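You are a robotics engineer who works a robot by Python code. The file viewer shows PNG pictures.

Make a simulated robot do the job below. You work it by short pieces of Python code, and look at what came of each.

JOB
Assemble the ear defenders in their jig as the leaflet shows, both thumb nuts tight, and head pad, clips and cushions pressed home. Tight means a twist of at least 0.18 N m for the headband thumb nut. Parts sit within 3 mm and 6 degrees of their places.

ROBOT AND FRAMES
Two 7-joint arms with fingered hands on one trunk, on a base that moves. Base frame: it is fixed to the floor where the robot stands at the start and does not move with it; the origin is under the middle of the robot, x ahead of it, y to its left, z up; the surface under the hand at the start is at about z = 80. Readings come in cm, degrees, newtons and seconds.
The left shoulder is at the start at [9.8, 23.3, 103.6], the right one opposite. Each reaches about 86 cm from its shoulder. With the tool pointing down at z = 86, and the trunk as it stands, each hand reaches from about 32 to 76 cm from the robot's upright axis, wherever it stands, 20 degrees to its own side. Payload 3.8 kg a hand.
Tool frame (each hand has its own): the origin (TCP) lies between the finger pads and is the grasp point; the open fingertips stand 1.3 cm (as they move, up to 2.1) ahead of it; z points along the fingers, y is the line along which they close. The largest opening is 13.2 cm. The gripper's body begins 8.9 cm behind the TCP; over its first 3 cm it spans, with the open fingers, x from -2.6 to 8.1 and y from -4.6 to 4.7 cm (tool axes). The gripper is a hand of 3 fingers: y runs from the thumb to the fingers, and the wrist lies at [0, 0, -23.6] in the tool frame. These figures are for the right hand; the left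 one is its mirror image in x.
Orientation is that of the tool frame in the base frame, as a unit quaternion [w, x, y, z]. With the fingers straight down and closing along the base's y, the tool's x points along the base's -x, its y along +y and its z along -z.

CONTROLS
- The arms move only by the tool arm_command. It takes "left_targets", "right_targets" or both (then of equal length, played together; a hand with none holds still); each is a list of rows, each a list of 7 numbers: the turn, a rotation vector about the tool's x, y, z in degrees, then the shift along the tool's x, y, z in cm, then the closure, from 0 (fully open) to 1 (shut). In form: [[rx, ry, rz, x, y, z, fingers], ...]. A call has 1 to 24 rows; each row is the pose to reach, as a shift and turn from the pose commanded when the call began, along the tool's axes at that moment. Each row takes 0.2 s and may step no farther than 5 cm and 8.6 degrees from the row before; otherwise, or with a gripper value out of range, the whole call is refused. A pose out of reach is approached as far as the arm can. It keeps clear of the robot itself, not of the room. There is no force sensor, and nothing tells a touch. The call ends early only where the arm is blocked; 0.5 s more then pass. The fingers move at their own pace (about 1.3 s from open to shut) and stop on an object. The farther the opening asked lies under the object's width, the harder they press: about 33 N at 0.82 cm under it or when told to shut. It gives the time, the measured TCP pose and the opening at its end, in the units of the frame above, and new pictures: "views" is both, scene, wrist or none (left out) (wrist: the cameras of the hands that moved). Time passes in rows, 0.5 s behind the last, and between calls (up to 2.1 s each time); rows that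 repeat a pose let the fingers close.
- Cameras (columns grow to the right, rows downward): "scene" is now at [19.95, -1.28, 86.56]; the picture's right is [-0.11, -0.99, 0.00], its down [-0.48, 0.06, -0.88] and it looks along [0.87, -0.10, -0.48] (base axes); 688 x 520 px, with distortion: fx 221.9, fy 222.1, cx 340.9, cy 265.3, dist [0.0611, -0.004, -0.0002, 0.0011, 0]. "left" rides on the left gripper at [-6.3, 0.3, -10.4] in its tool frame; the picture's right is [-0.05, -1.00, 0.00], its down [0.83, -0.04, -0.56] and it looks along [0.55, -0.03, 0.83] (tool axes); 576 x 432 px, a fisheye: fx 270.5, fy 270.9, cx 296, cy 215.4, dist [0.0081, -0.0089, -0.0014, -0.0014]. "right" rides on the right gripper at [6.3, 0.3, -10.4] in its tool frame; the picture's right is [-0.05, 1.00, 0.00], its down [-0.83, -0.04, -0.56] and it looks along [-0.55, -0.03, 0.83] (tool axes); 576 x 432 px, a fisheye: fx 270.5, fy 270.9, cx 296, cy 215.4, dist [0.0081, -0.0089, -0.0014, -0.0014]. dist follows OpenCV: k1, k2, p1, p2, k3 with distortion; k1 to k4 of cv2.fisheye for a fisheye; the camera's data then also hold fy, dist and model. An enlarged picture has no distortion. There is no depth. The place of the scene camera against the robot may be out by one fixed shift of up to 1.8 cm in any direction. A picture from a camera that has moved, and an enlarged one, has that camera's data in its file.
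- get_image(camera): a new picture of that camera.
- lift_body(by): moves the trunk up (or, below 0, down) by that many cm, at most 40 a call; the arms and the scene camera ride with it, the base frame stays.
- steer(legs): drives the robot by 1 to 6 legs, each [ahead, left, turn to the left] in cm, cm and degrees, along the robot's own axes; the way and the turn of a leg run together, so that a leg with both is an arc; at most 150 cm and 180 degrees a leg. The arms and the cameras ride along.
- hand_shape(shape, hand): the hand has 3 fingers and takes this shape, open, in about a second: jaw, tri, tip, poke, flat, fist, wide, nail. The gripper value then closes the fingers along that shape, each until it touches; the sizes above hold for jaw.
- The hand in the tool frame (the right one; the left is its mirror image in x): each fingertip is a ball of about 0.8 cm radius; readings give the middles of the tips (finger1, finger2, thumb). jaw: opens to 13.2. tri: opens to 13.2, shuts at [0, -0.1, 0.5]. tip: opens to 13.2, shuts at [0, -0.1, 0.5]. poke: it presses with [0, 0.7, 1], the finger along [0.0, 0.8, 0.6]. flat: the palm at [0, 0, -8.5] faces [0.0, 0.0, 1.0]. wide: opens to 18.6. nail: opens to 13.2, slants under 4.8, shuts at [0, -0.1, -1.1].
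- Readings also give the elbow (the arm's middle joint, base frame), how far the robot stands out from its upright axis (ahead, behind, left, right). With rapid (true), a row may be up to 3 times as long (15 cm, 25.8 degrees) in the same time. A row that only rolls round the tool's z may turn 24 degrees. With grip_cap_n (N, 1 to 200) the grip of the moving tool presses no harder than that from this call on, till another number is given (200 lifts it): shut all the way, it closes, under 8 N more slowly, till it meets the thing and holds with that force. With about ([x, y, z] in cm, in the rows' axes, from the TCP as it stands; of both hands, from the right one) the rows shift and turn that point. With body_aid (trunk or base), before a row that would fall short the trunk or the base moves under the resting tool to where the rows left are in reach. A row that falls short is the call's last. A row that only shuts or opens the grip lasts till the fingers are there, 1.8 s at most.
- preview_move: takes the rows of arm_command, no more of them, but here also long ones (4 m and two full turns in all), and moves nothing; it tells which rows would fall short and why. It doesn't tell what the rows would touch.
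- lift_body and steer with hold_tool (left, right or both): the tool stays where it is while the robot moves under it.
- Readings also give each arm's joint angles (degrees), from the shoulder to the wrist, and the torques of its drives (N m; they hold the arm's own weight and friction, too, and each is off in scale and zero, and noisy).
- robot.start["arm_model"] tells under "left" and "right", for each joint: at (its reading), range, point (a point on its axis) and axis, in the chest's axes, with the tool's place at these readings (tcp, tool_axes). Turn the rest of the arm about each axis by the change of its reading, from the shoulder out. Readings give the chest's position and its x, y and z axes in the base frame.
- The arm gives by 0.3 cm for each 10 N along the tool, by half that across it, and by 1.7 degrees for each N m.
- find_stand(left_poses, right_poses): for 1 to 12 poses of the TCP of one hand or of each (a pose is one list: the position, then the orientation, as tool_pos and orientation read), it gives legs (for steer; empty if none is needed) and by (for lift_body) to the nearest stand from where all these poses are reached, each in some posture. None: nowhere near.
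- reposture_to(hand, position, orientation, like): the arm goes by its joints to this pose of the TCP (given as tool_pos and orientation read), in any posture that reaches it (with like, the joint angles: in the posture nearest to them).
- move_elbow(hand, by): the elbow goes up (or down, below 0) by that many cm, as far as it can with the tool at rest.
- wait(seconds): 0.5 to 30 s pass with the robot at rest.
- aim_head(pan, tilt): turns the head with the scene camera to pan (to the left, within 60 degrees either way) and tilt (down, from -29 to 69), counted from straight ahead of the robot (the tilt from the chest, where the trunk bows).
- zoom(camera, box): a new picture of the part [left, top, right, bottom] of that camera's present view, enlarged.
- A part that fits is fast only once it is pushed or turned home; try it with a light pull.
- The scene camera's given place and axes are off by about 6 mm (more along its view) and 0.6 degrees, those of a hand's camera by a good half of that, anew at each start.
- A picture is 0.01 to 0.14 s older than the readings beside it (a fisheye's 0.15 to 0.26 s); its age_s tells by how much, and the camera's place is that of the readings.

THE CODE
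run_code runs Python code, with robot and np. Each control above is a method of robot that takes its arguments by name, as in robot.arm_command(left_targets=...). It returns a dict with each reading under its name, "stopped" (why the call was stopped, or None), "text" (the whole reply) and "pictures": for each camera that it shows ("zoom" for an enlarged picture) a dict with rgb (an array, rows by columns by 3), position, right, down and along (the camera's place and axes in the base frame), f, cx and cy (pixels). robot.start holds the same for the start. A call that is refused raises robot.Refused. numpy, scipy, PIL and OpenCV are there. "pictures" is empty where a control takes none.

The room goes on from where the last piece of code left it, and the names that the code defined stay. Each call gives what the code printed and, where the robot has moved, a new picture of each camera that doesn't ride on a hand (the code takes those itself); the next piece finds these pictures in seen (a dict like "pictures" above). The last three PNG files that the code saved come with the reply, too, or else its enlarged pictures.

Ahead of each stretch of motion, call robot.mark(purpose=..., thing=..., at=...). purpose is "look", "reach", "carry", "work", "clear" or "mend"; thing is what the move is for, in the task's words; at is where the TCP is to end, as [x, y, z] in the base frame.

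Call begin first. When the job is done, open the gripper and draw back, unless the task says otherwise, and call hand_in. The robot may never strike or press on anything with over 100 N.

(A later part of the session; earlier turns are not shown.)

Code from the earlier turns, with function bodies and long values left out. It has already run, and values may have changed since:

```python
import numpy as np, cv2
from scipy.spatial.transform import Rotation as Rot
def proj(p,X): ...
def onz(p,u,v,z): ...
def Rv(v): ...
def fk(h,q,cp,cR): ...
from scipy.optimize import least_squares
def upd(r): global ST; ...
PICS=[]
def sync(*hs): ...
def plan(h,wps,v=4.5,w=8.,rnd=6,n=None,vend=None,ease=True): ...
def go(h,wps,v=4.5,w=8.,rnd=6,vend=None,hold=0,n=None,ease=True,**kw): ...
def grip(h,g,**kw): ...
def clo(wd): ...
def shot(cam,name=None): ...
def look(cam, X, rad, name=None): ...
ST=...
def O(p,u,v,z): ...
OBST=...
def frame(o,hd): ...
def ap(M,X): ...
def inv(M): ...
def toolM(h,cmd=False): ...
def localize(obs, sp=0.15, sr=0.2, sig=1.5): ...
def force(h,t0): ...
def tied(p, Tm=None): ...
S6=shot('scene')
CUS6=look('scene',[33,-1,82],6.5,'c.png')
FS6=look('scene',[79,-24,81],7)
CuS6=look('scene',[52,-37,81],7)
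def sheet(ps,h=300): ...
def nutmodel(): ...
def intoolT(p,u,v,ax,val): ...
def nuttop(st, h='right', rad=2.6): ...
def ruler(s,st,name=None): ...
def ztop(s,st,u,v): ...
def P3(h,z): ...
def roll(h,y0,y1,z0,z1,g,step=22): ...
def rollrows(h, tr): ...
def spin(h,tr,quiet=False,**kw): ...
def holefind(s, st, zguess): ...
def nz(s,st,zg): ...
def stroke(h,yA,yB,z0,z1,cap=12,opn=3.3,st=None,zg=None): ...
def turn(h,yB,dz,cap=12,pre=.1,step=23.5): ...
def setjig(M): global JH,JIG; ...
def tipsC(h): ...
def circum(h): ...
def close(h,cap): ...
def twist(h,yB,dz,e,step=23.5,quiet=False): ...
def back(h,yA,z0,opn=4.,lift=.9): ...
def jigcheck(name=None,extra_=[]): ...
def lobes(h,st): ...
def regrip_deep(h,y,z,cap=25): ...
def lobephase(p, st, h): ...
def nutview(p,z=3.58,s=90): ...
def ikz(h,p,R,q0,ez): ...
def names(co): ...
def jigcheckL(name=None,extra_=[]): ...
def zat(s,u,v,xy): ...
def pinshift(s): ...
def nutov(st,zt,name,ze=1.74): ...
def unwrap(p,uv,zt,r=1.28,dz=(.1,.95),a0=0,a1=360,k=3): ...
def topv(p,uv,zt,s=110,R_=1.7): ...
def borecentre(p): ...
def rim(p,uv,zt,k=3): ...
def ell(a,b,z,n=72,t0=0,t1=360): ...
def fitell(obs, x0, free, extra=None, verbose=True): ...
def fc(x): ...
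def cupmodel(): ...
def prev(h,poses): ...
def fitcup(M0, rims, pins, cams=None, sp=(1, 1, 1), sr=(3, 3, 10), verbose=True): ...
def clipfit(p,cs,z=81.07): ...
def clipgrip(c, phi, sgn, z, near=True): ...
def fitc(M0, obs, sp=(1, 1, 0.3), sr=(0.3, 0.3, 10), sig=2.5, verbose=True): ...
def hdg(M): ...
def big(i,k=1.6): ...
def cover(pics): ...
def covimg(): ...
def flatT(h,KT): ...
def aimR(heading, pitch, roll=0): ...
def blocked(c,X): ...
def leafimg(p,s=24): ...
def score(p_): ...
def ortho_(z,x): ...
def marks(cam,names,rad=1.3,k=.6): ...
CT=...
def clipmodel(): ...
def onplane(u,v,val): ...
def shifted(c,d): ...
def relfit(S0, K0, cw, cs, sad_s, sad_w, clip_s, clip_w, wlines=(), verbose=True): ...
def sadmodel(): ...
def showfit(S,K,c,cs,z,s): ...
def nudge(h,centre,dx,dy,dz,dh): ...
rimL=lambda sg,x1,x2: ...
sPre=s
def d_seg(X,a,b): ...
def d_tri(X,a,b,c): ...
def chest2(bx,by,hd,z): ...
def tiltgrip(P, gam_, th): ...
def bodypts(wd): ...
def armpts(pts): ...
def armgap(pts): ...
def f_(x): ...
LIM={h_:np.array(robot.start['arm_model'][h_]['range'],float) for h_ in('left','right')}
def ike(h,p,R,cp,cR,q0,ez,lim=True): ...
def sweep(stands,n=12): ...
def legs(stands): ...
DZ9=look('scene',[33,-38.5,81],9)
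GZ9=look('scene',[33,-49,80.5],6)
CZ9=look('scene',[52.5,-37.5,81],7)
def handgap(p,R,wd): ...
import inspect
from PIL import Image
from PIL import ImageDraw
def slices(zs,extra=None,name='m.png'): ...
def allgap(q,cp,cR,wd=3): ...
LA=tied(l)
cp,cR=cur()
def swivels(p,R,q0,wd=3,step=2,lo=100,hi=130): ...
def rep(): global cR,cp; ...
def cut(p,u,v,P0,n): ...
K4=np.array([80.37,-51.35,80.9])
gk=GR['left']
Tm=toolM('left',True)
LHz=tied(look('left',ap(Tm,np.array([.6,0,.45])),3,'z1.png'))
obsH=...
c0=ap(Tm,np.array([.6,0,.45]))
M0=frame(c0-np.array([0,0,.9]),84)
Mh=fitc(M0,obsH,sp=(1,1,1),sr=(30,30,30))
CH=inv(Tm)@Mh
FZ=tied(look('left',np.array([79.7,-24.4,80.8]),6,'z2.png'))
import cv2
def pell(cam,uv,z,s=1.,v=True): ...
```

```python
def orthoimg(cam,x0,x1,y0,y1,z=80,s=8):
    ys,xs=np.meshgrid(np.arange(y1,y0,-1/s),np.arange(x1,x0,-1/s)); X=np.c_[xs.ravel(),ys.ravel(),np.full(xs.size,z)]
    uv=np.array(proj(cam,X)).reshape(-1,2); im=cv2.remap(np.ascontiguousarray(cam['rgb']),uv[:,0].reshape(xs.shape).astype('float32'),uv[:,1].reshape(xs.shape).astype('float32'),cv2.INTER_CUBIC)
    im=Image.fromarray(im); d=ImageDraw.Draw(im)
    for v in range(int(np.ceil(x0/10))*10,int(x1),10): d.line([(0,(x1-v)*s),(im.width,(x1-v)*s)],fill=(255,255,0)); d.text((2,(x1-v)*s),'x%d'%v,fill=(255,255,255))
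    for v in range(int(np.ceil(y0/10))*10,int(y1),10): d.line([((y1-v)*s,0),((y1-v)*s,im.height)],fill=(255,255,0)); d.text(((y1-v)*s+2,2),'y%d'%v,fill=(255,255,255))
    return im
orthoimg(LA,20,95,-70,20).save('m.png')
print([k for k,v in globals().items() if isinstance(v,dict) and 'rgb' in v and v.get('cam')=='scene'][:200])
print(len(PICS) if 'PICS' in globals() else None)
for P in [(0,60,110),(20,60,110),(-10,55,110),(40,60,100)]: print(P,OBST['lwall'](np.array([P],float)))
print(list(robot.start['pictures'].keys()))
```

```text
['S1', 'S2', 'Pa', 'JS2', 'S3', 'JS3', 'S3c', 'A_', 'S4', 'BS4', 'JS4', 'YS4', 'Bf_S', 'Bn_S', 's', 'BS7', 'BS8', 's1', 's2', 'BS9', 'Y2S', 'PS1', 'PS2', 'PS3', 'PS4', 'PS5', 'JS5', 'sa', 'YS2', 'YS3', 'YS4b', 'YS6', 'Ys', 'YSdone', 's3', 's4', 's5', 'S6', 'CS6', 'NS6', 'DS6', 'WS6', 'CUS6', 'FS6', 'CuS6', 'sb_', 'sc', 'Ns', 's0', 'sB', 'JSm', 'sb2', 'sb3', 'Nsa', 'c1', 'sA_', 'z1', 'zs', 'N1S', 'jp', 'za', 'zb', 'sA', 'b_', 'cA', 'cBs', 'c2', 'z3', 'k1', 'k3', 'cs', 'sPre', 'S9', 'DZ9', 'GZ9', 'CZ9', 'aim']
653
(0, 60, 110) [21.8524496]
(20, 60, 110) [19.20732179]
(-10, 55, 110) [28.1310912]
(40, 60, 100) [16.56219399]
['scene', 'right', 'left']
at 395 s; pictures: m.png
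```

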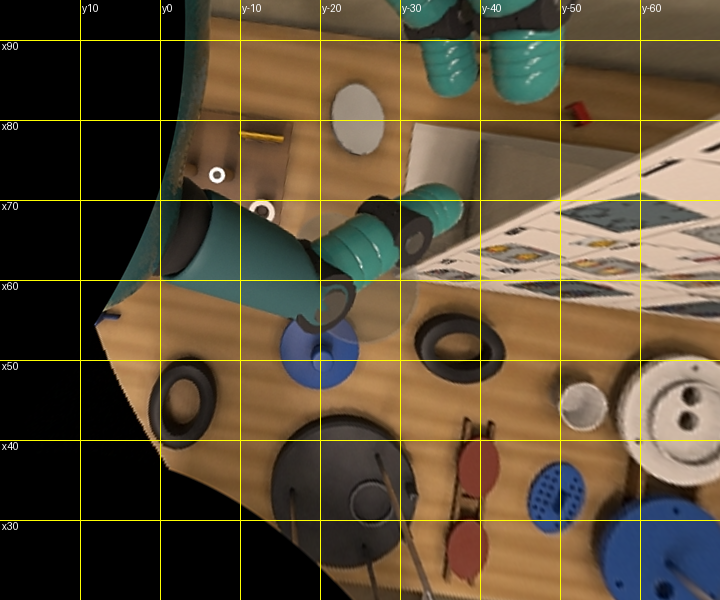

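```python
print(sPre['position'],sPre['rgb'].shape, S6['position'])
orthoimg(S6,20,100,-45,60,s=7).save('m.png'); Image.fromarray(sPre['rgb']).resize((1032,780)).save('s.png')
def reach_tilt(spot,gm,cpx,cRx,q0,th=59):
    p,R=tiltgrip(np.array([spot[0],spot[1],81.]),gm,th); best=None
    for ez in(100,106,112,118,124,130):
        q,e,pts=ike('left',p,R,cpx,cRx,q0,ez)
        if e<.05:
            m=np.min(np.minimum(q-LIM['left'][:,0],LIM['left'][:,1]-q)); g=allgap(q,cpx,cRx,1)[2]; sc=min(m/3,min(list(g.values())+[9]))
            if best is None or sc>best[0]: best=(round(sc,1),q.round(0).tolist(),pts[3].round(0).tolist(),g)
    return best
q0=np.array(ST['left_joint angles'])
for spot in [(57,-6),(58,-10),(56,0),(72,-22),(85,-12)]:
    for gm in(-120,-96,-70,-45):
        print(spot,gm,reach_tilt(spot,gm,cp,cR,q0))
```

```text
[24.89 14.78 95.57] (516, 688, 3) [26.14  8.16 97.13]
(57, -6) -120 (np.float64(5.1), [51.0, 132.0, -116.0, 110.0, 30.0, 74.0, 84.0], [56.0, 6.0, 121.0], {'Lleaf': 5.8, 'spacers': 7.0, 'rods': 7.6})
(57, -6) -96 (np.float64(5.9), [-19.0, 129.0, -75.0, 123.0, 69.0, 93.0, 63.0], [60.0, -3.0, 118.0], {})
(57, -6) -70 (np.float64(1.7), [-11.0, 127.0, -85.0, 139.0, 85.0, 94.0, 59.0], [60.0, -1.0, 118.0], {})
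(57, -6) -45 None
(58, -10) -120 (4.5, [38.0, 131.0, -100.0, 111.0, 36.0, 72.0, 85.0], [57.0, 4.0, 122.0], {'Lleaf': 4.5, 'tube': 5.3, 'spacers': 5.4, 'rods': 7.9})
(58, -10) -96 (np.float64(3.6), [52.0, 136.0, -119.0, 125.0, 52.0, 63.0, 80.0], [54.0, 7.0, 123.0], {'tube': 5.6, 'rods': 7.6})
(58, -10) -70 (np.float64(1.1), [61.0, 141.0, -132.0, 141.0, 77.0, 57.0, 65.0], [52.0, 10.0, 124.0], {'tube': 5.8, 'rods': 7.4})
(58, -10) -45 None
(56, 0) -120 (7.2, [6.0, 124.0, -94.0, 105.0, 42.0, 91.0, 64.0], [60.0, 1.0, 118.0], {'Lleaf': 7.2, 'rods': 8.9})
(56, 0) -96 (np.float64(7.8), [14.0, 123.0, -111.0, 117.0, 57.0, 92.0, 63.0], [60.0, 3.0, 118.0], {'rods': 8.6})
(56, 0) -70 (np.float64(4.4), [29.0, 122.0, -132.0, 131.0, 73.0, 93.0, 60.0], [59.0, 5.0, 118.0], {'rods': 8.1})
(56, 0) -45 None
(72, -22) -120 (0.0, [168.0, 143.0, -146.0, 75.0, -40.0, 78.0, 158.0], [57.0, 11.0, 100.0], {'back': 6.5, 'Lleaf': 2.0, 'tube': 0.0, 'spacers': 0.2})
(72, -22) -96 (-1.2, [137.0, 145.0, -137.0, 99.0, -23.0, 43.0, 161.0], [54.0, 16.0, 106.0], {'Lleaf': 3.1, 'tube': -1.2, 'spacers': -0.3, 'rods': 8.4})
(72, -22) -70 (-3.2, [116.0, 145.0, -131.0, 121.0, 46.0, 8.0, 110.0], [52.0, 17.0, 112.0], {'Rleaf': 8.4, 'tube': -3.2, 'spacers': 0.6, 'rods': 7.8})
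(72, -22) -45 (-4.9, [128.0, 147.0, -138.0, 136.0, -4.0, -34.0, 167.0], [52.0, 18.0, 108.0], {'Rleaf': 6.4, 'tube': -4.9, 'spacers': 4.3, 'rods': 8.1})
(85, -12) -120 None
(85, -12) -96 (-4.0, [55.0, 108.0, -111.0, 54.0, 51.0, 84.0, 123.0], [62.0, 3.0, 110.0], {'back': 2.6, 'Lleaf': -4.0, 'spacers': 5.4, 'rods': 7.5})
(85, -12) -70 (-3.2, [135.0, 147.0, -137.0, 84.0, -14.0, 37.0, 163.0], [53.0, 17.0, 106.0], {'back': 5.2, 'Lleaf': -3.2, 'spacers': 1.7, 'rods': 8.3})
(85, -12) -45 (-0.3, [116.0, 145.0, -132.0, 107.0, 102.0, 7.0, 68.0], [52.0, 17.0, 112.0], {'back': 5.7, 'Lleaf': 2.9, 'spacers': -0.3, 'rods': 7.8})
at 395 s; pictures: m.png, s.png
```

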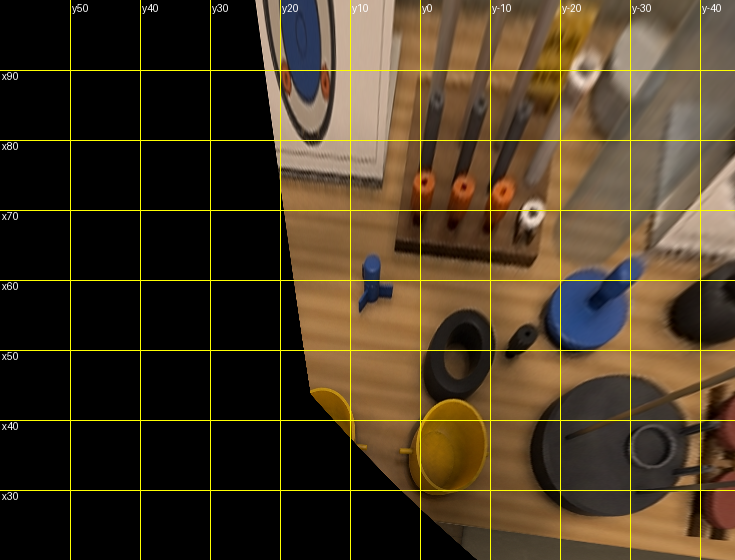

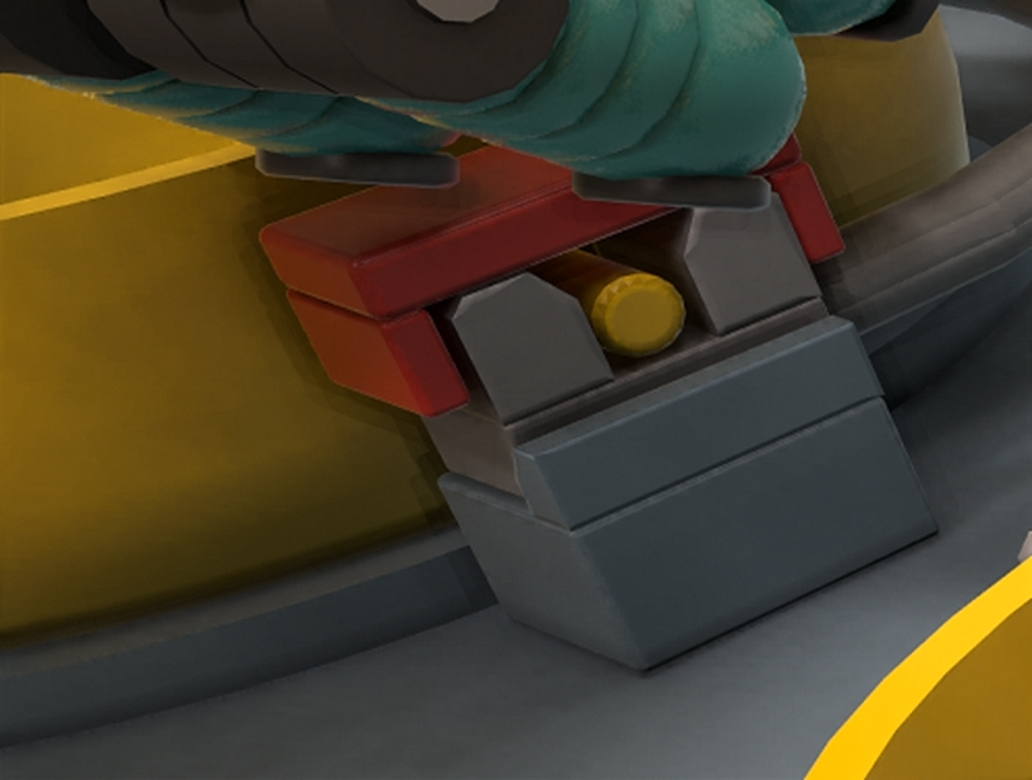

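```python
cpH,cRH=np.array([7.35,-10.6,111.9]),np.array([[0.3782,-0.852,-0.3621],[0.914,0.4056,0.0002],[0.1467,-0.3311,0.9321]]).T
for spot in [(46,10),(48,11)]:
    for gm in(-120,-105,-90):
        print(spot,gm,'low',reach_tilt(spot,gm,cp,cR,np.array([14,123,-111,117,57,92,63.]))); print('            high',reach_tilt(spot,gm,cpH,cRH,np.array([14,123,-111,117,57,92,63.])))
def simpath(h,tr,q,cpx,cRx,every=3,wd=1):
    # least joint motion with a soft push off the limits
    L=LIM[h]
    for i,(p,R,g) in enumerate(tr):
        qp=q.copy()
        def f(x):
            P,Rq,pts=fk(h,x,cpx,cRx); m=np.minimum(x-L[:,0],L[:,1]-x)
            return np.r_[(P-p)*10,np.degrees(Rot.from_matrix(R.T@Rq).as_rotvec())*3,(x-qp)*.03,np.maximum(0,8-m)*.06]
        q=least_squares(f,np.clip(q,L[:,0]+.1,L[:,1]-.1),bounds=(L[:,0],L[:,1])).x
        if i%every==0 or i==len(tr)-1:
            P,Rq,pts=fk(h,q,cpx,cRx); X,rad=armpts(pts); H=P+(bodypts(wd)*([1,1,1] if h=='left' else [-1,1,1]))@Rq.T
            print(np.round(p),q.round(0),'elb',pts[3].round(0),'err',np.linalg.norm(P-p).round(1),{k:round(float(min((f_(X)-rad).min(),f_(H).min())),1) for k,f_ in OBST.items() if min((f_(X)-rad).min(),f_(H).min())<7})
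    return q
ps,Rs=tiltgrip(np.array([46.5,10,81.]),-108,59)
W=[(np.array([68,-15,101.]),tiltgrip(K4,-100,59)[1],gk),(np.array([53,1,97.]),Rs,gk),(ps+np.array([.5,-.5,7]),Rs,gk)]
tr=plan('left',W,v=4.); print(len(tr)); simpath('left',tr,np.array(ST['left_joint angles']),cp,cR,every=1); prev('left',tr[:24])
```

```text
(46, 10) -120 low (np.float64(0.0), [-66.0, 112.0, -46.0, 106.0, 43.0, 96.0, 37.0], [61.0, 5.0, 112.0], {'wheel': 7.7})
            high (7.7, [-34.0, 106.0, -70.0, 103.0, 41.0, 84.0, 48.0], [59.0, 10.0, 118.0], {'wheel': 7.7})
(46, 10) -105 low (np.float64(5.2), [-48.0, 107.0, -67.0, 110.0, 49.0, 99.0, 40.0], [60.0, 8.0, 112.0], {})
            high (np.float64(4.5), [-52.0, 100.0, -54.0, 106.0, 49.0, 85.0, 49.0], [58.0, 13.0, 118.0], {})
(46, 10) -90 low (np.float64(3.7), [-55.0, 101.0, -61.0, 114.0, 55.0, 102.0, 42.0], [59.0, 11.0, 112.0], {})
            high (np.float64(4.5), [6.0, 96.0, -127.0, 110.0, 63.0, 101.0, 40.0], [60.0, 11.0, 112.0], {})
(48, 11) -120 low (np.float64(0.0), [-66.0, 111.0, -45.0, 101.0, 43.0, 99.0, 41.0], [61.0, 5.0, 112.0], {'wheel': 6.4})
            high (6.4, [-42.0, 104.0, -61.0, 98.0, 40.0, 86.0, 52.0], [59.0, 11.0, 118.0], {'wheel': 6.4})
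(48, 11) -105 low (np.float64(4.5), [-50.0, 106.0, -64.0, 105.0, 49.0, 102.0, 43.0], [60.0, 8.0, 112.0], {'wheel': 8.8})
            high (np.float64(4.1), [-54.0, 100.0, -52.0, 101.0, 48.0, 88.0, 52.0], [58.0, 14.0, 118.0], {'wheel': 8.7})
(48, 11) -90 low (np.float64(3.7), [-55.0, 102.0, -61.0, 110.0, 56.0, 104.0, 46.0], [59.0, 10.0, 112.0], {})
            high (np.float64(3.8), [8.0, 96.0, -129.0, 106.0, 64.0, 104.0, 44.0], [60.0, 11.0, 112.0], {})
14
[ 77. -23. 100.] [ 85. 138. -88.  90.   7.  57. 161.] elb [ 54.  11. 120.] err 0.0 {'Lleaf': 6.3, 'Rleaf': 6.7}
[ 74. -20. 100.] [ 86. 144. -90.  96.   7.  59. 159.] elb [ 51.  13. 121.] err 0.0 {'tube': 6.3}
[ 71. -18. 101.] [ 72. 147. -90.  97.  20.  66. 146.] elb [ 50.  11. 124.] err 0.6 {'tube': 6.0}
[ 68. -15. 101.] [ 42. 147. -90.  98.  43.  84. 123.] elb [ 51.   4. 128.] err 1.4 {'Lleaf': 7.0, 'tube': 5.6}
[ 65. -12. 100.] [ 10. 147. -90. 102.  59. 105. 101.] elb [ 53.  -5. 127.] err 1.7 {'tube': 6.4}
[ 63.  -9. 100.] [ -5. 147. -92. 108.  61. 115.  87.] elb [ 55.  -8. 126.] err 1.5 {}
[60. -6. 99.] [ -6. 147. -97. 112.  56. 115.  79.] elb [ 55.  -8. 126.] err 0.9 {}
[57. -4. 98.] [  -8.  147. -101.  116.   51.  115.   71.] elb [ 55.  -9. 125.] err 0.1 {}
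[55. -1. 97.] [  -4.  144. -108.  117.   45.  113.   65.] elb [ 55.  -6. 125.] err 0.0 {}
[52.  2. 96.] [   0.  139. -114.  117.   40.  110.   58.] elb [ 56.  -4. 124.] err 0.0 {}
[50.  5. 93.] [   2.  132. -118.  116.   39.  108.   51.] elb [ 58.  -1. 122.] err 0.0 {}
[49.  7. 91.] [   2.  125. -121.  114.   38.  107.   45.] elb [ 59.   1. 119.] err 0.0 {}
[48.  9. 90.] [   2.  120. -123.  113.   39.  107.   41.] elb [ 60.   3. 117.] err 0.0 {}
[47. 10. 89.] [   1.  117. -124.  112.   40.  107.   39.] elb [ 60.   4. 116.] err 0.0 {}
left hand would fall short: row 3, 4, 5, 6, 7, 8, 9, 10, 11, 12, 13, 14 (row 3: joint 2 at its end (1 is at the shoulder); short by 2.0 cm and 0.0 degrees; another posture of the arm reaches the last pose; with body_aid the robot looks for a place from which the rows are in reach)
left fingertips at the last pose, as now bent (base frame): [[47.0, 8.5, 89.5], [48.3, 9.1, 87.5], [45.9, 9.8, 88.1]]
at 395 s; pictures: scene
```

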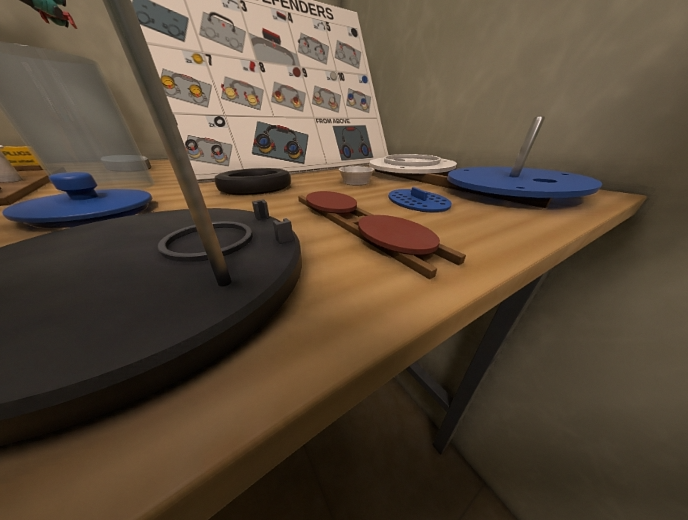

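```python
robot.mark(purpose='carry',thing='clip',at=[46.3,10.0,81.7])
r=upd(robot.lift_body(by=6.8)); sync('left','right'); rep(); print(ST['right_tool_pos'],ST['right_elbow'],ST['left_gripper_width'])
q0=np.array(ST['left_joint angles'])
for gm in(-120,-108):
  ps,Rs=tiltgrip(np.array([46.5,10,81.]),gm,59); ph=ps+np.array([.5,-.5,9])
  for qi in([1,117,-124,112,40,107,39],[40,110,-135,105,40,90,60.]):
    for ez in(120,124,128):
        q,e,pts=ike('left',ph,Rs,cp,cR,np.array(qi,float),ez)
        A=[allgap(q0+(q-q0)*t,cp,cR,1) for t in np.linspace(0,1,9)]
        print(gm,ez,q.round(0),round(e,2),pts[3].round(0),{k:min(a[2].get(k,99) for a in A) for k in OBST if min(a[2].get(k,99) for a in A)<8},[a[0].round(0).tolist() for a in A[2:7:2]])
```

```text
None [78.36, -24.63, 106.27] q [ 42. 131. -67.  84.  28.  59. 149.] elbow [55.29, 6.81, 130.11] chest [7.33, -10.45, 112.35] {'back': 7.5, 'Rleaf': 4.9}
[3.14, -53.77, 105.19] [-24.51, -54.25, 116.55] 0.59
-120 120 [-66. 120. -54. 109.  45.  99.  39.] 0.0 [ 61.   3. 121.] {'back': 7.4, 'Lleaf': 2.0, 'Rleaf': 4.9, 'tube': 0.1, 'spacers': 3.5} [[70.0, -17.0, 93.0], [61.0, -7.0, 87.0], [53.0, 2.0, 87.0]]
-120 124 [  -6.  118. -106.  109.   37.   93.   46.] 0.0 [ 59.   6. 124.] {'back': 7.4, 'Lleaf': 3.0, 'Rleaf': 4.9, 'tube': 2.1, 'spacers': 2.4} [[71.0, -16.0, 94.0], [63.0, -5.0, 88.0], [54.0, 3.0, 87.0]]
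-120 128 [  46.  127. -147.  107.   25.   86.   59.] 0.01 [ 55.  10. 128.] {'back': 7.4, 'Lleaf': 3.9, 'Rleaf': 4.9, 'tube': 4.8, 'spacers': 2.4} [[73.0, -14.0, 95.0], [65.0, -4.0, 90.0], [56.0, 4.0, 88.0]]
-120 120 [-66. 120. -54. 109.  45.  99.  39.] 0.0 [ 61.   3. 121.] {'back': 7.4, 'Lleaf': 2.0, 'Rleaf': 4.9, 'tube': 0.1, 'spacers': 3.5} [[70.0, -17.0, 93.0], [61.0, -7.0, 87.0], [53.0, 2.0, 87.0]]
-120 124 [  -6.  118. -106.  109.   37.   93.   46.] 0.0 [ 59.   6. 124.] {'back': 7.4, 'Lleaf': 3.0, 'Rleaf': 4.9, 'tube': 2.1, 'spacers': 2.4} [[71.0, -16.0, 94.0], [63.0, -5.0, 88.0], [54.0, 3.0, 87.0]]
-120 128 [  46.  127. -147.  107.   25.   86.   59.] 0.01 [ 55.  10. 128.] {'back': 7.4, 'Lleaf': 3.9, 'Rleaf': 4.9, 'tube': 4.8, 'spacers': 2.4} [[73.0, -14.0, 95.0], [65.0, -4.0, 90.0], [56.0, 4.0, 88.0]]
-108 120 [-66. 116. -56. 112.  50. 101.  41.] 0.0 [ 60.   6. 121.] {'back': 7.4, 'Lleaf': 2.0, 'Rleaf': 4.9, 'tube': -0.6, 'spacers': 2.9} [[69.0, -17.0, 93.0], [60.0, -7.0, 86.0], [52.0, 2.0, 87.0]]
-108 124 [  25.  117. -141.  111.   40.   94.   48.] 0.0 [ 58.   8. 124.] {'back': 7.4, 'Lleaf': 2.9, 'Rleaf': 4.9, 'tube': 3.0, 'spacers': 1.7} [[72.0, -15.0, 94.0], [63.0, -4.0, 88.0], [54.0, 4.0, 87.0]]
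-108 128 [  33.  119. -147.  111.   39.   93.   50.] 0.1 [ 58.   9. 125.] {'back': 7.4, 'Lleaf': 3.1, 'Rleaf': 4.9, 'tube': 3.5, 'spacers': 1.9} [[72.0, -14.0, 94.0], [63.0, -4.0, 88.0], [54.0, 4.0, 88.0]]
-108 120 [-66. 116. -56. 112.  50. 101.  41.] 0.0 [ 60.   6. 121.] {'back': 7.4, 'Lleaf': 2.0, 'Rleaf': 4.9, 'tube': -0.6, 'spacers': 2.9} [[69.0, -17.0, 93.0], [60.0, -7.0, 86.0], [52.0, 2.0, 87.0]]
-108 124 [  25.  117. -141.  111.   40.   94.   48.] 0.0 [ 58.   8. 124.] {'back': 7.4, 'Lleaf': 2.9, 'Rleaf': 4.9, 'tube': 3.0, 'spacers': 1.7} [[72.0, -15.0, 94.0], [63.0, -4.0, 88.0], [54.0, 4.0, 87.0]]
-108 128 [  33.  119. -147.  111.   39.   93.   50.] 0.1 [ 58.   9. 125.] {'back': 7.4, 'Lleaf': 3.1, 'Rleaf': 4.9, 'tube': 3.5, 'spacers': 1.9} [[72.0, -14.0, 94.0], [63.0, -4.0, 88.0], [54.0, 4.0, 88.0]]
at 396 s; pictures: scene
```

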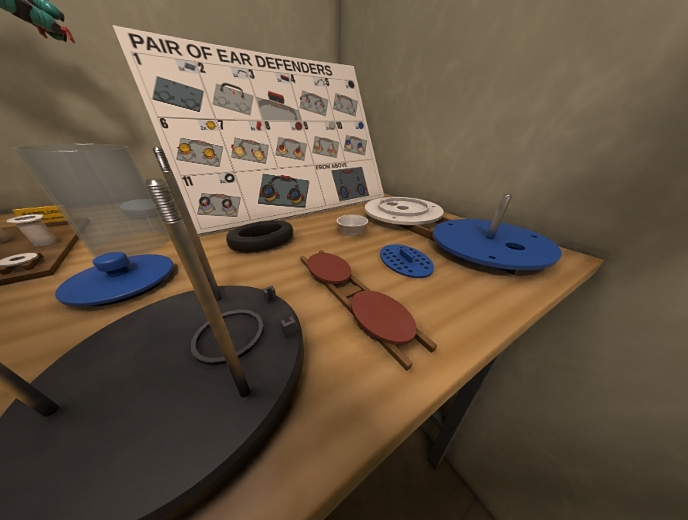

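```python
ps,Rs=tiltgrip(np.array([46.5,10,81.]),-112,59); Rt=lambda g,t=59: tiltgrip(K4,g,t)[1]
for W in ([(np.array([72,-12,100.]),Rt(-106),gk),(np.array([58,1,94.]),Rs,gk),(ps+np.array([.5,-.3,7]),Rs,gk)],
          [(np.array([72,-10,98.]),Rt(-112,52),gk),(np.array([58,3,92.]),Rs,gk),(ps+np.array([.5,-.3,7]),Rs,gk)]):
    tr=plan('left',W,v=4.); print(len(tr)); simpath('left',tr,np.array(ST['left_joint angles']),cp,cR,every=1); prev('left',tr[:24])
```

```text
15
[ 77. -23. 105.] [ 43. 132. -71.  85.  30.  61. 145.] elb [ 55.   7. 130.] err 0.0 {'Rleaf': 6.2}
[ 76. -20. 104.] [ 44. 133. -78.  87.  31.  65. 139.] elb [ 54.   8. 130.] err 0.0 {}
[ 74. -17. 102.] [ 45. 134. -84.  89.  32.  69. 132.] elb [ 54.   8. 131.] err 0.0 {'Lleaf': 6.4}
[ 73. -14. 101.] [ 46. 135. -90.  90.  32.  73. 126.] elb [ 54.   9. 131.] err 0.0 {'Lleaf': 6.1}
[ 71. -11. 100.] [ 46. 135. -96.  92.  32.  76. 120.] elb [ 53.   9. 131.] err 0.0 {'Lleaf': 6.8}
[68. -8. 98.] [  47.  137. -101.   96.   32.   77.  114.] elb [ 53.  10. 131.] err 0.0 {}
[66. -6. 97.] [  47.  138. -107.   99.   31.   79.  108.] elb [ 52.  10. 132.] err 0.0 {}
[63. -4. 96.] [  47.  138. -112.  102.   30.   80.  102.] elb [ 52.  10. 132.] err 0.0 {}
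[60. -1. 95.] [  48.  138. -118.  104.   29.   81.   95.] elb [ 52.  11. 132.] err 0.0 {}
[58.  1. 94.] [  48.  137. -125.  106.   28.   82.   89.] elb [ 52.  11. 131.] err 0.0 {}
[55.  3. 93.] [  49.  136. -132.  107.   27.   82.   82.] elb [ 52.  11. 131.] err 0.0 {}
[52.  6. 91.] [  50.  133. -140.  108.   28.   83.   74.] elb [ 53.  12. 129.] err 0.0 {}
[50.  8. 90.] [  44.  126. -145.  108.   33.   86.   62.] elb [ 56.  10. 127.] err 0.0 {}
[48.  9. 89.] [  35.  119. -144.  108.   37.   90.   53.] elb [ 58.   9. 124.] err 0.0 {}
[47. 10. 89.] [  28.  115. -142.  108.   40.   92.   48.] elb [ 59.   8. 123.] err 0.0 {}
every row is in reach
left fingertips at the last pose, as now bent (base frame): [[46.8, 8.8, 90.0], [48.1, 9.3, 88.0], [45.8, 10.2, 88.5]]
15
[ 78. -23. 105.] [ 42. 132. -70.  84.  28.  61. 146.] elb [ 55.   7. 130.] err 0.0 {'Rleaf': 6.2}
[ 76. -20. 104.] [ 43. 132. -76.  85.  28.  65. 140.] elb [ 55.   7. 130.] err 0.0 {}
[ 75. -17. 102.] [ 43. 133. -81.  86.  28.  70. 135.] elb [ 55.   8. 130.] err 0.0 {'Lleaf': 6.6}
[ 74. -14. 100.] [ 43. 133. -86.  86.  27.  73. 129.] elb [ 55.   8. 130.] err 0.0 {'Lleaf': 5.7}
[ 72. -11.  98.] [ 43. 133. -90.  87.  25.  76. 123.] elb [ 54.   8. 130.] err 0.0 {'Lleaf': 5.5}
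[70. -8. 97.] [ 43. 134. -97.  91.  27.  77. 116.] elb [ 54.   9. 131.] err 0.0 {'Lleaf': 6.3}
[67. -5. 96.] [  44.  135. -104.   95.   28.   78.  109.] elb [ 53.   9. 131.] err 0.0 {'Lleaf': 6.8}
[64. -3. 95.] [  45.  135. -111.   98.   29.   80.  102.] elb [ 53.  10. 131.] err 0.0 {}
[62. -0. 94.] [  46.  135. -118.  100.   30.   81.   94.] elb [ 53.  10. 130.] err 0.0 {}
[59.  2. 92.] [  46.  133. -125.  102.   30.   84.   87.] elb [ 54.  10. 130.] err 0.0 {}
[56.  4. 91.] [  47.  132. -133.  103.   31.   85.   79.] elb [ 54.  11. 129.] err 0.0 {}
[53.  6. 90.] [  47.  129. -140.  105.   31.   85.   71.] elb [ 55.  11. 128.] err 0.0 {}
[50.  8. 90.] [  41.  124. -143.  107.   35.   88.   61.] elb [ 56.   9. 126.] err 0.0 {}
[48.  9. 89.] [  33.  118. -143.  108.   38.   91.   52.] elb [ 58.   9. 124.] err 0.0 {}
[47. 10. 89.] [  28.  115. -141.  108.   40.   92.   47.] elb [ 59.   8. 123.] err 0.0 {}
every row is in reach
left fingertips at the last pose, as now bent (base frame): [[46.8, 8.8, 90.0], [48.1, 9.3, 88.0], [45.8, 10.2, 88.5]]
at 396 s; pictures: scene
```

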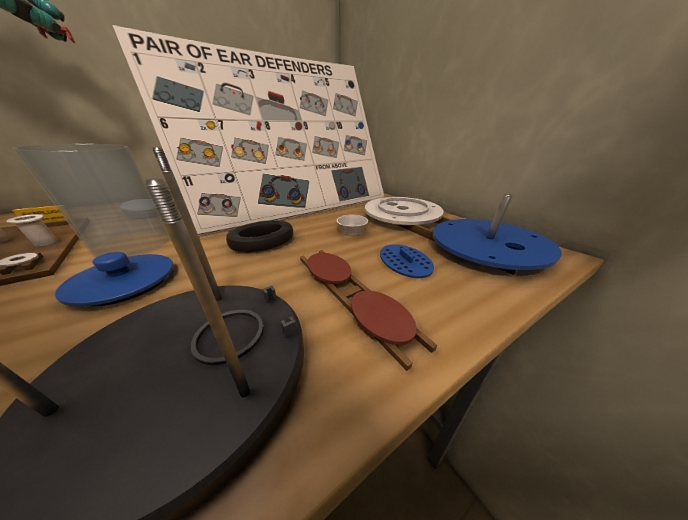

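```python
Md=frame([46.5,10,80.],64); Md[:3,:3]=Md[:3,:3]@Rv(np.array([5.,0,0])); Td=Md@inv(CH); ps,Rs=Td[:3,3],Td[:3,:3]
print(ps,Rs[:,2],np.degrees(Rot.from_matrix(Rt(-112).T@Rs).magnitude()), ap(Td,np.array(ST['left_fingertips'])).round(2))
assert np.degrees(Rot.from_matrix(Rt(-112).T@Rs).magnitude())<9
W=[(np.array([72,-12,100.]),Rt(-106),gk),(np.array([58,1,94.]),Rs,gk),(ps+np.array([.3,0,5]),Rs,gk)]
go('left',W,v=4.,hold=2); rep()
Tm=toolM('left',True); LIz=tied(look('left',ap(Tm,np.array([.6,0,.45])),3,'z1.png')); l=shot('left'); Image.fromarray(l['rgb']).resize((1152,864)).save('l.png'); LI=tied(l)
```

```text
[46.36005711 10.36615055 81.86715819] [-0.27896498 -0.82872321 -0.48517665] 6.3193803684845 [[46.2   9.31 82.9 ]
 [47.81  9.66 81.  ]
 [45.38 10.51 81.35]]
left [46.56 10.47 87.21] yaw -131.3 z [-0.282 -0.828 -0.485] w 0.57 | off [-0.1   0.1   0.34] [ 0.12  0.36 -0.02]
   q [18.0, 107.2, -135.5, 106.2, 45.2, 97.6, 36.8] tq [-4.07, 13.71, -3.02, -0.73, -0.62, 0.58, -0.11] elb [59.73, 9.06, 118.82]
   t 399.6 base [6.31, -8.0, -66.0] chest [7.31, -10.44, 112.3] out [47.2, 28.0, 64.0, 53.8] stopped None
None [46.56, 10.47, 87.21] q [  18.  107. -136.  106.   45.   98.   37.] elbow [59.73, 9.06, 118.82] chest [7.31, -10.44, 112.3] {}
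at 400 s; pictures: scene, z1.png, l.png
```

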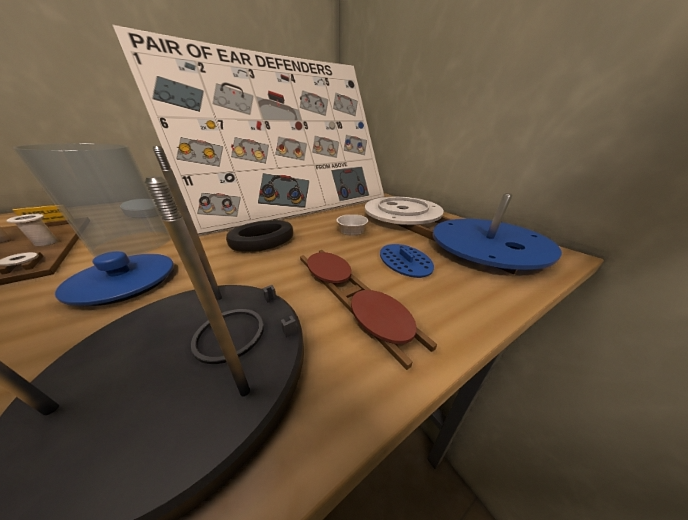

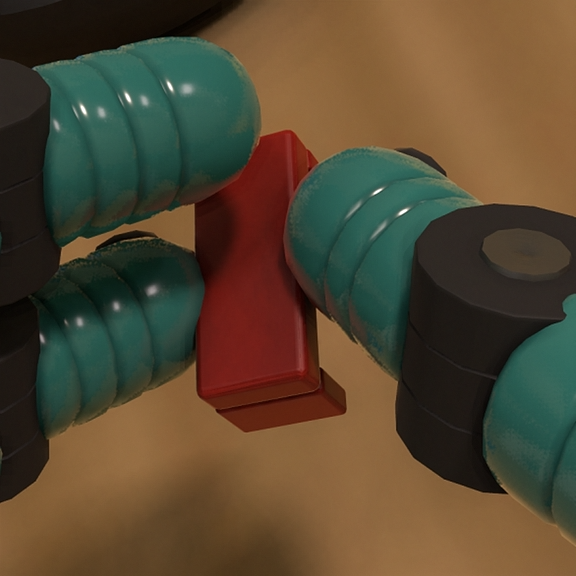

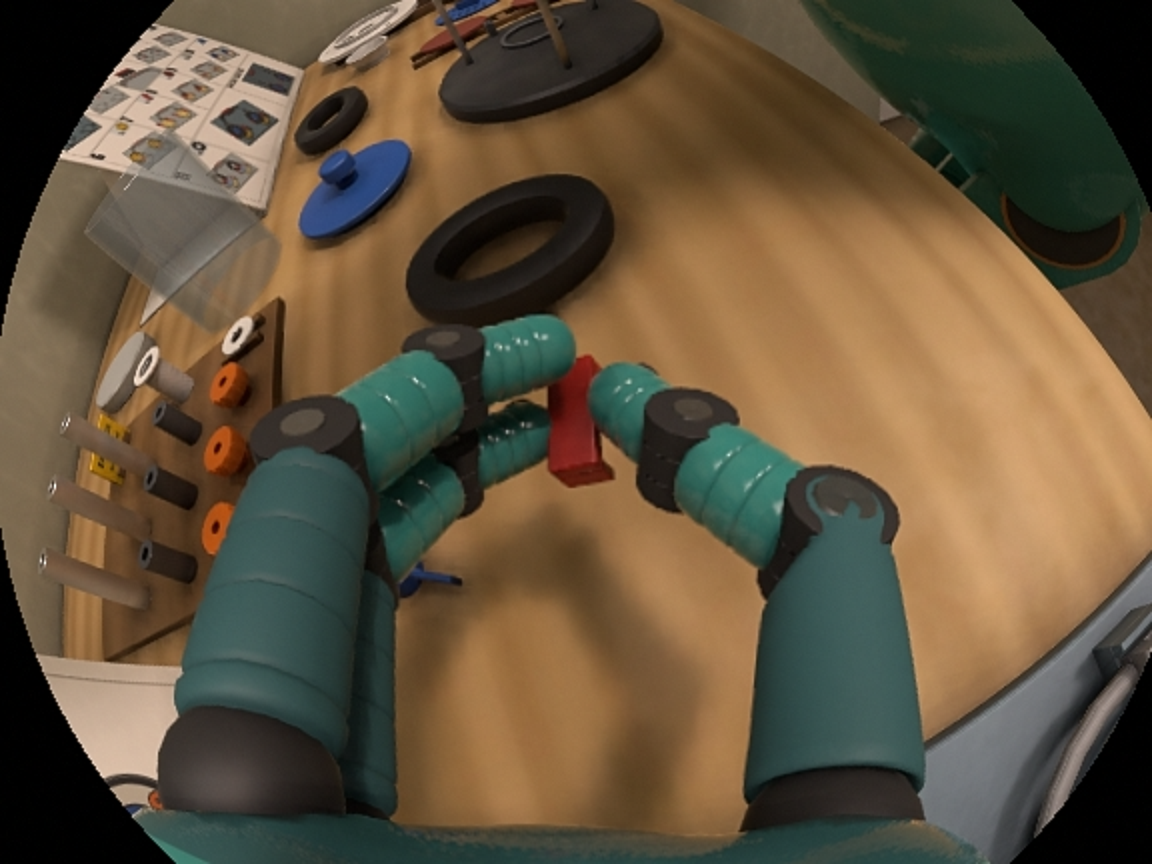

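```python
print('spinner',onz(LI,462/2,580/2,80.5).round(1),onz(LI,408/2,583/2,80.8).round(1),'jig edge',onz(LI,925/2,742/2,81).round(1),onz(LI,1150/2,555/2,81).round(1))
CuL=tied(look('left',np.array([45,-3,81]),7,'z2.png'))
H=ps+bodypts(2.2)@Rs.T; lo=H[H[:,2]<86]; print(lo.round(1))
```

```text
spinner [53.5  9.6 80.5] [55.4  8.7 80.8] jig edge [43.7 21.7 81. ] [33.9 22.8 81. ]
[[47.3  8.  84.2]
 [49.1  8.8 85.6]
 [46.9  8.  82.9]
 [49.5  9.3 80.9]
 [51.2 10.1 82.2]
 [53.3 12.5 84.5]
 [48.2  8.8 80.9]
 [43.5 10.9 81.6]
 [42.7 13.1 82. ]
 [42.7 16.8 83.3]
 [44.1 10.  81.1]
 [44.6 11.6 79.8]
 [43.9 13.8 80.2]
 [43.9 17.4 81.5]
 [44.8 10.4 80.1]
 [45.  20.  84.6]
 [45.7 22.1 85.8]
 [46.5 20.8 82.3]
 [47.2 23.  83.6]
 [50.3 18.6 83.9]
 [51.  20.7 85.2]
 [54.1 16.4 85.5]
 [49.8 23.8 85.8]]
at 400 s; pictures: z2.png
```

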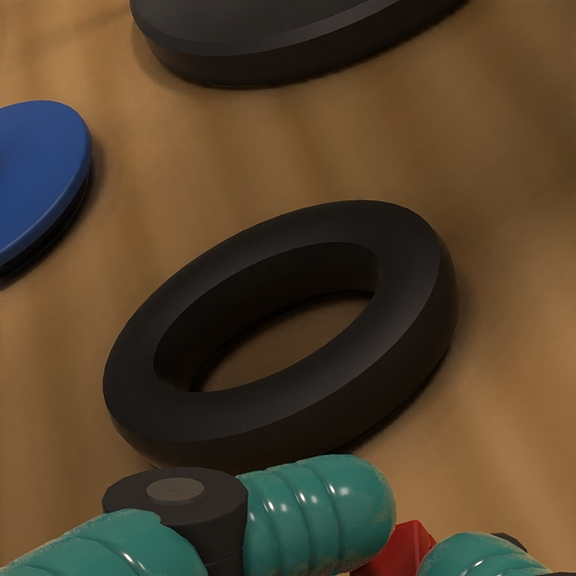

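```python
tq0=ST['left_joint torques']; ps2=ps+np.array([-1,-2,0]); robot.mark(purpose='carry',thing='clip',at=ps2.round(1).tolist())
go('left',[(ps2+np.array([0,0,1.8]),Rs,gk),(ps2+np.array([0,0,-.1]),Rs,gk)],v=1.3,rnd=1.5,hold=2); force('left',tq0)
Tm=toolM('left',True); LJz=tied(look('left',ap(Tm,np.array([.6,0,.45])),4,'z1.png'))
```

```text
left [45.34  8.55 82.1 ] yaw -131.6 z [-0.28  -0.825 -0.491] w 0.57 | off [-0.02  0.18  0.33] [ 0.38  0.   -0.1 ]
   q [8.6, 102.3, -120.4, 107.4, 49.7, 90.3, 35.7] tq [-3.94, 12.21, -3.77, -0.33, -0.54, 0.58, -0.08] elb [60.1, 9.78, 115.79]
   t 401.4 base [6.31, -8.0, -66.0] chest [7.3, -10.4, 112.32] out [47.2, 28.0, 63.7, 53.8] stopped None
   push on the world ~ [-0. -0. -0.] N; dtq [ 0.13 -1.5  -0.75  0.4   0.08  0.    0.03]
at 401 s; pictures: scene, z1.png
```

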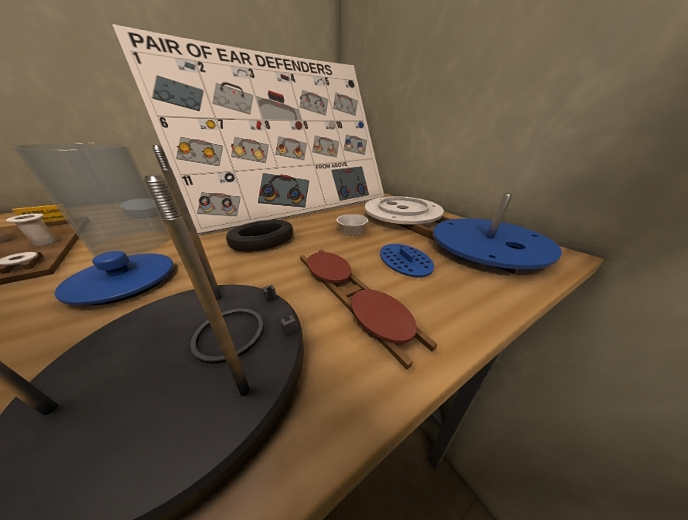

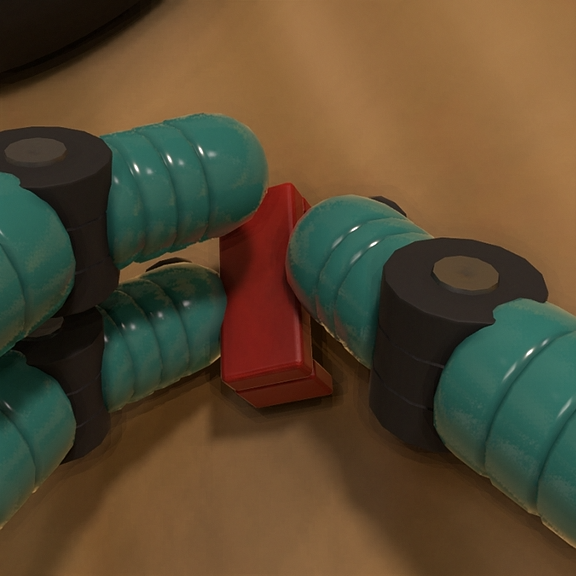

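```python
go('left',[(ps2+np.array([0,0,-.3]),Rs,gk)],v=.5,hold=0,quiet=True); force('left',tq0)
robot.mark(purpose='clear',thing='clip',at=(ps2+np.array([0,0,6])).round(1).tolist())
grip('left',clo(2.2)); 
go('left',[(ps2+np.array([0,0,2.5]),Rs,clo(2.2)),(ps2+np.array([.3,.5,6]),Rs,clo(2.2))],v=2.,hold=2)
LKz=tied(look('left',np.array([45.5,8,80.5]),3,'z1.png'))
```

```text
push on the world ~ [-0. -1. -1.] N; dtq [-0.12 -1.27 -0.32  0.45  0.08  0.   -0.07]
left [45.38  8.56 81.84] yaw -131.6 z [-0.28  -0.825 -0.491] w 2.34 | off [0.02 0.19 0.27] [ 0.38  0.   -0.1 ]
   q [8.7, 102.0, -120.4, 107.2, 49.8, 90.3, 35.7] tq [-4.43, 12.49, -3.67, -0.1, -0.47, 0.54, -0.19] elb [59.97, 9.46, 115.65]
   t 403.6 base [6.31, -8.0, -66.0] chest [7.29, -10.39, 112.32] out [47.2, 28.0, 63.7, 53.8] stopped None
left [45.65  9.01 88.09] yaw -131.4 z [-0.279 -0.826 -0.49 ] w 2.19 | off [-0.01  0.14  0.22] [0.33 0.01 0.03]
   q [5.8, 111.1, -121.7, 111.8, 44.0, 94.2, 36.4] tq [-4.24, 12.37, -3.54, -1.05, -0.49, 0.69, -0.18] elb [59.35, 8.31, 120.43]
   t 405.2 base [6.31, -8.0, -66.0] chest [7.29, -10.39, 112.32] out [47.2, 28.0, 63.2, 53.8] stopped None
at 405 s; pictures: scene, z1.png
```

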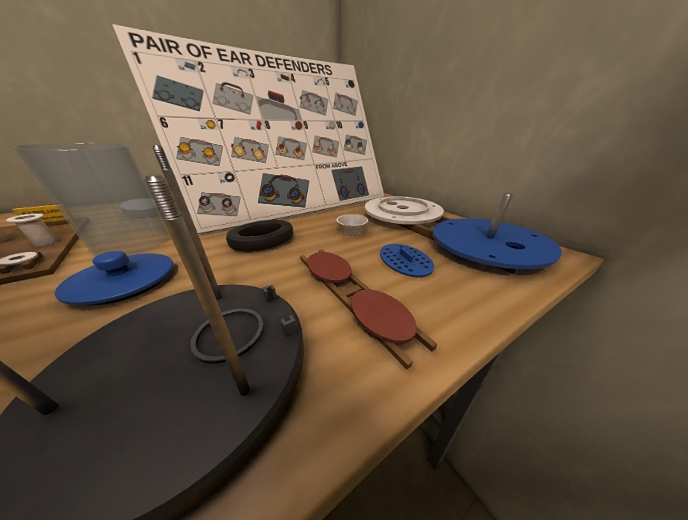

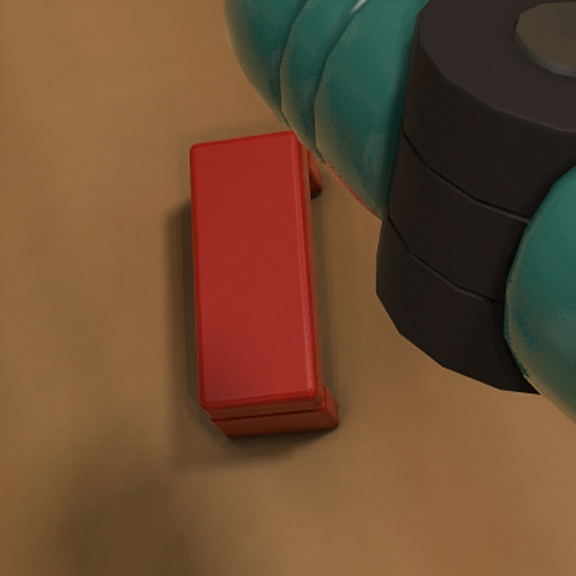

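```python
Mk=fitc(frame([45.5,8,80],64),[(LKz,CT[n],uv) for n,uv in[('nr',(190,146)),('nl',(295,131)),('fl',(319,397)),('fr',(201,406)),('frb',(228,437)),('flb',(339,428))]],sp=(1,1,.3))
print(type(PICS), type(PICS[0]) if isinstance(PICS,list) else None)
F2=np.array([90.5,53,81]); cand=[]
for i,p in enumerate(PICS):
    try:
        if not isinstance(p,dict): p=p[-1]
        d=F2-np.array(p['position']); z=d@np.array(p['along'])
        if z<=0: continue
        u=proj(p,F2); h_,w_=p['rgb'].shape[:2]
        if 20<u[0]<w_-20 and 20<u[1]<h_-20: cand.append((round(p['f']/np.linalg.norm(d),1),i,p.get('cam'),np.round(p['position']).tolist(),np.round(u).tolist()))
    except Exception as e: pass
print(len(cand)); [print(c) for c in sorted(cand,reverse=True)[:8]]; print(); [print(c) for c in sorted([c for c in cand if c[2]!='scene'],reverse=True)[:12]]
```

```text
fit [ 0.04 -0.08 -0.32  0.01 -0.06 -1.23] +- [0.04 0.03 0.11 0.29 0.29 0.42] res [2.4 4.  0.6 3.8 1.9 3.5] -> [45.59  8.   79.68] hd 62.8
<class 'list'> <class 'dict'>
162
(np.float64(22.1), 47, 'scene', [27.0, 22.0, 95.0], [452.0, 221.0])
(np.float64(20.4), 109, 'scene', [27.0, 22.0, 95.0], [523.0, 449.0])
(np.float64(14.6), 544, 'scene', [25.0, 15.0, 95.0], [647.0, 95.0])
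(np.float64(14.3), 107, 'left', [73.0, 59.0, 98.0], [241.0, 204.0])
(np.float64(11.0), 105, 'left', [73.0, 59.0, 98.0], [480.0, 196.0])
(np.float64(9.4), 78, 'scene', [27.0, 22.0, 95.0], [394.0, 84.0])
(np.float64(9.4), 70, 'scene', [27.0, 22.0, 95.0], [396.0, 84.0])
(np.float64(8.9), 104, 'scene', [27.0, 22.0, 95.0], [405.0, 66.0])

(np.float64(14.3), 107, 'left', [73.0, 59.0, 98.0], [241.0, 204.0])
(np.float64(11.0), 105, 'left', [73.0, 59.0, 98.0], [480.0, 196.0])
(np.float64(5.6), 252, 'left', [46.0, 59.0, 100.0], [491.0, 313.0])
(np.float64(5.6), 164, 'left', [46.0, 59.0, 100.0], [490.0, 314.0])
(np.float64(5.4), 365, 'left', [44.0, 40.0, 96.0], [82.0, 338.0])
(np.float64(5.3), 335, 'left', [43.0, 54.0, 100.0], [521.0, 299.0])
(np.float64(5.3), 329, 'left', [43.0, 54.0, 100.0], [521.0, 299.0])
(np.float64(5.2), 76, 'left', [45.0, 23.0, 93.0], [113.0, 512.0])
(np.float64(5.0), 170, 'right', [58.0, 16.0, 102.0], [212.0, 362.0])
(np.float64(5.0), 112, 'right', [58.0, 16.0, 102.0], [212.0, 362.0])
(np.float64(4.8), 347, 'left', [37.0, 66.0, 92.0], [116.0, 385.0])
(np.float64(4.8), 343, 'left', [37.0, 66.0, 95.0], [120.0, 371.0])
at 405 s; pictures: none, as the robot has not moved
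```

```python
Image.fromarray(PICS[47]['rgb']).save('z1.png'); Image.fromarray(PICS[107]['rgb']).save('z2.png')
print([(i,PICS[i].get('cam'),round(PICS[i]['f']),np.round(PICS[i]['position']).tolist()) for i in range(100,112)])
ii=[i for i in range(100,112) if PICS[i].get('cam')=='left' and PICS[i]['f']<300]; print(ii)
Image.fromarray(PICS[ii[0] if ii else 105]['rgb']).resize((1152,864)).save('z3.png')
```

```text
[(100, 'scene', 2873, [27.0, 22.0, 95.0]), (101, 'scene', 222, [27.0, 22.0, 95.0]), (102, 'scene', 2873, [27.0, 22.0, 95.0]), (103, 'scene', 222, [27.0, 22.0, 95.0]), (104, 'scene', 637, [27.0, 22.0, 95.0]), (105, 'left', 270, [73.0, 59.0, 98.0]), (106, 'left', 525, [73.0, 59.0, 98.0]), (107, 'left', 350, [73.0, 59.0, 98.0]), (108, 'scene', 222, [27.0, 22.0, 95.0]), (109, 'scene', 1463, [27.0, 22.0, 95.0]), (110, 'left', 475, [73.0, 59.0, 98.0]), (111, 'right', 134, [58.0, 16.0, 102.0])]
[105]
at 405 s; pictures: z1.png, z2.png, z3.png
```

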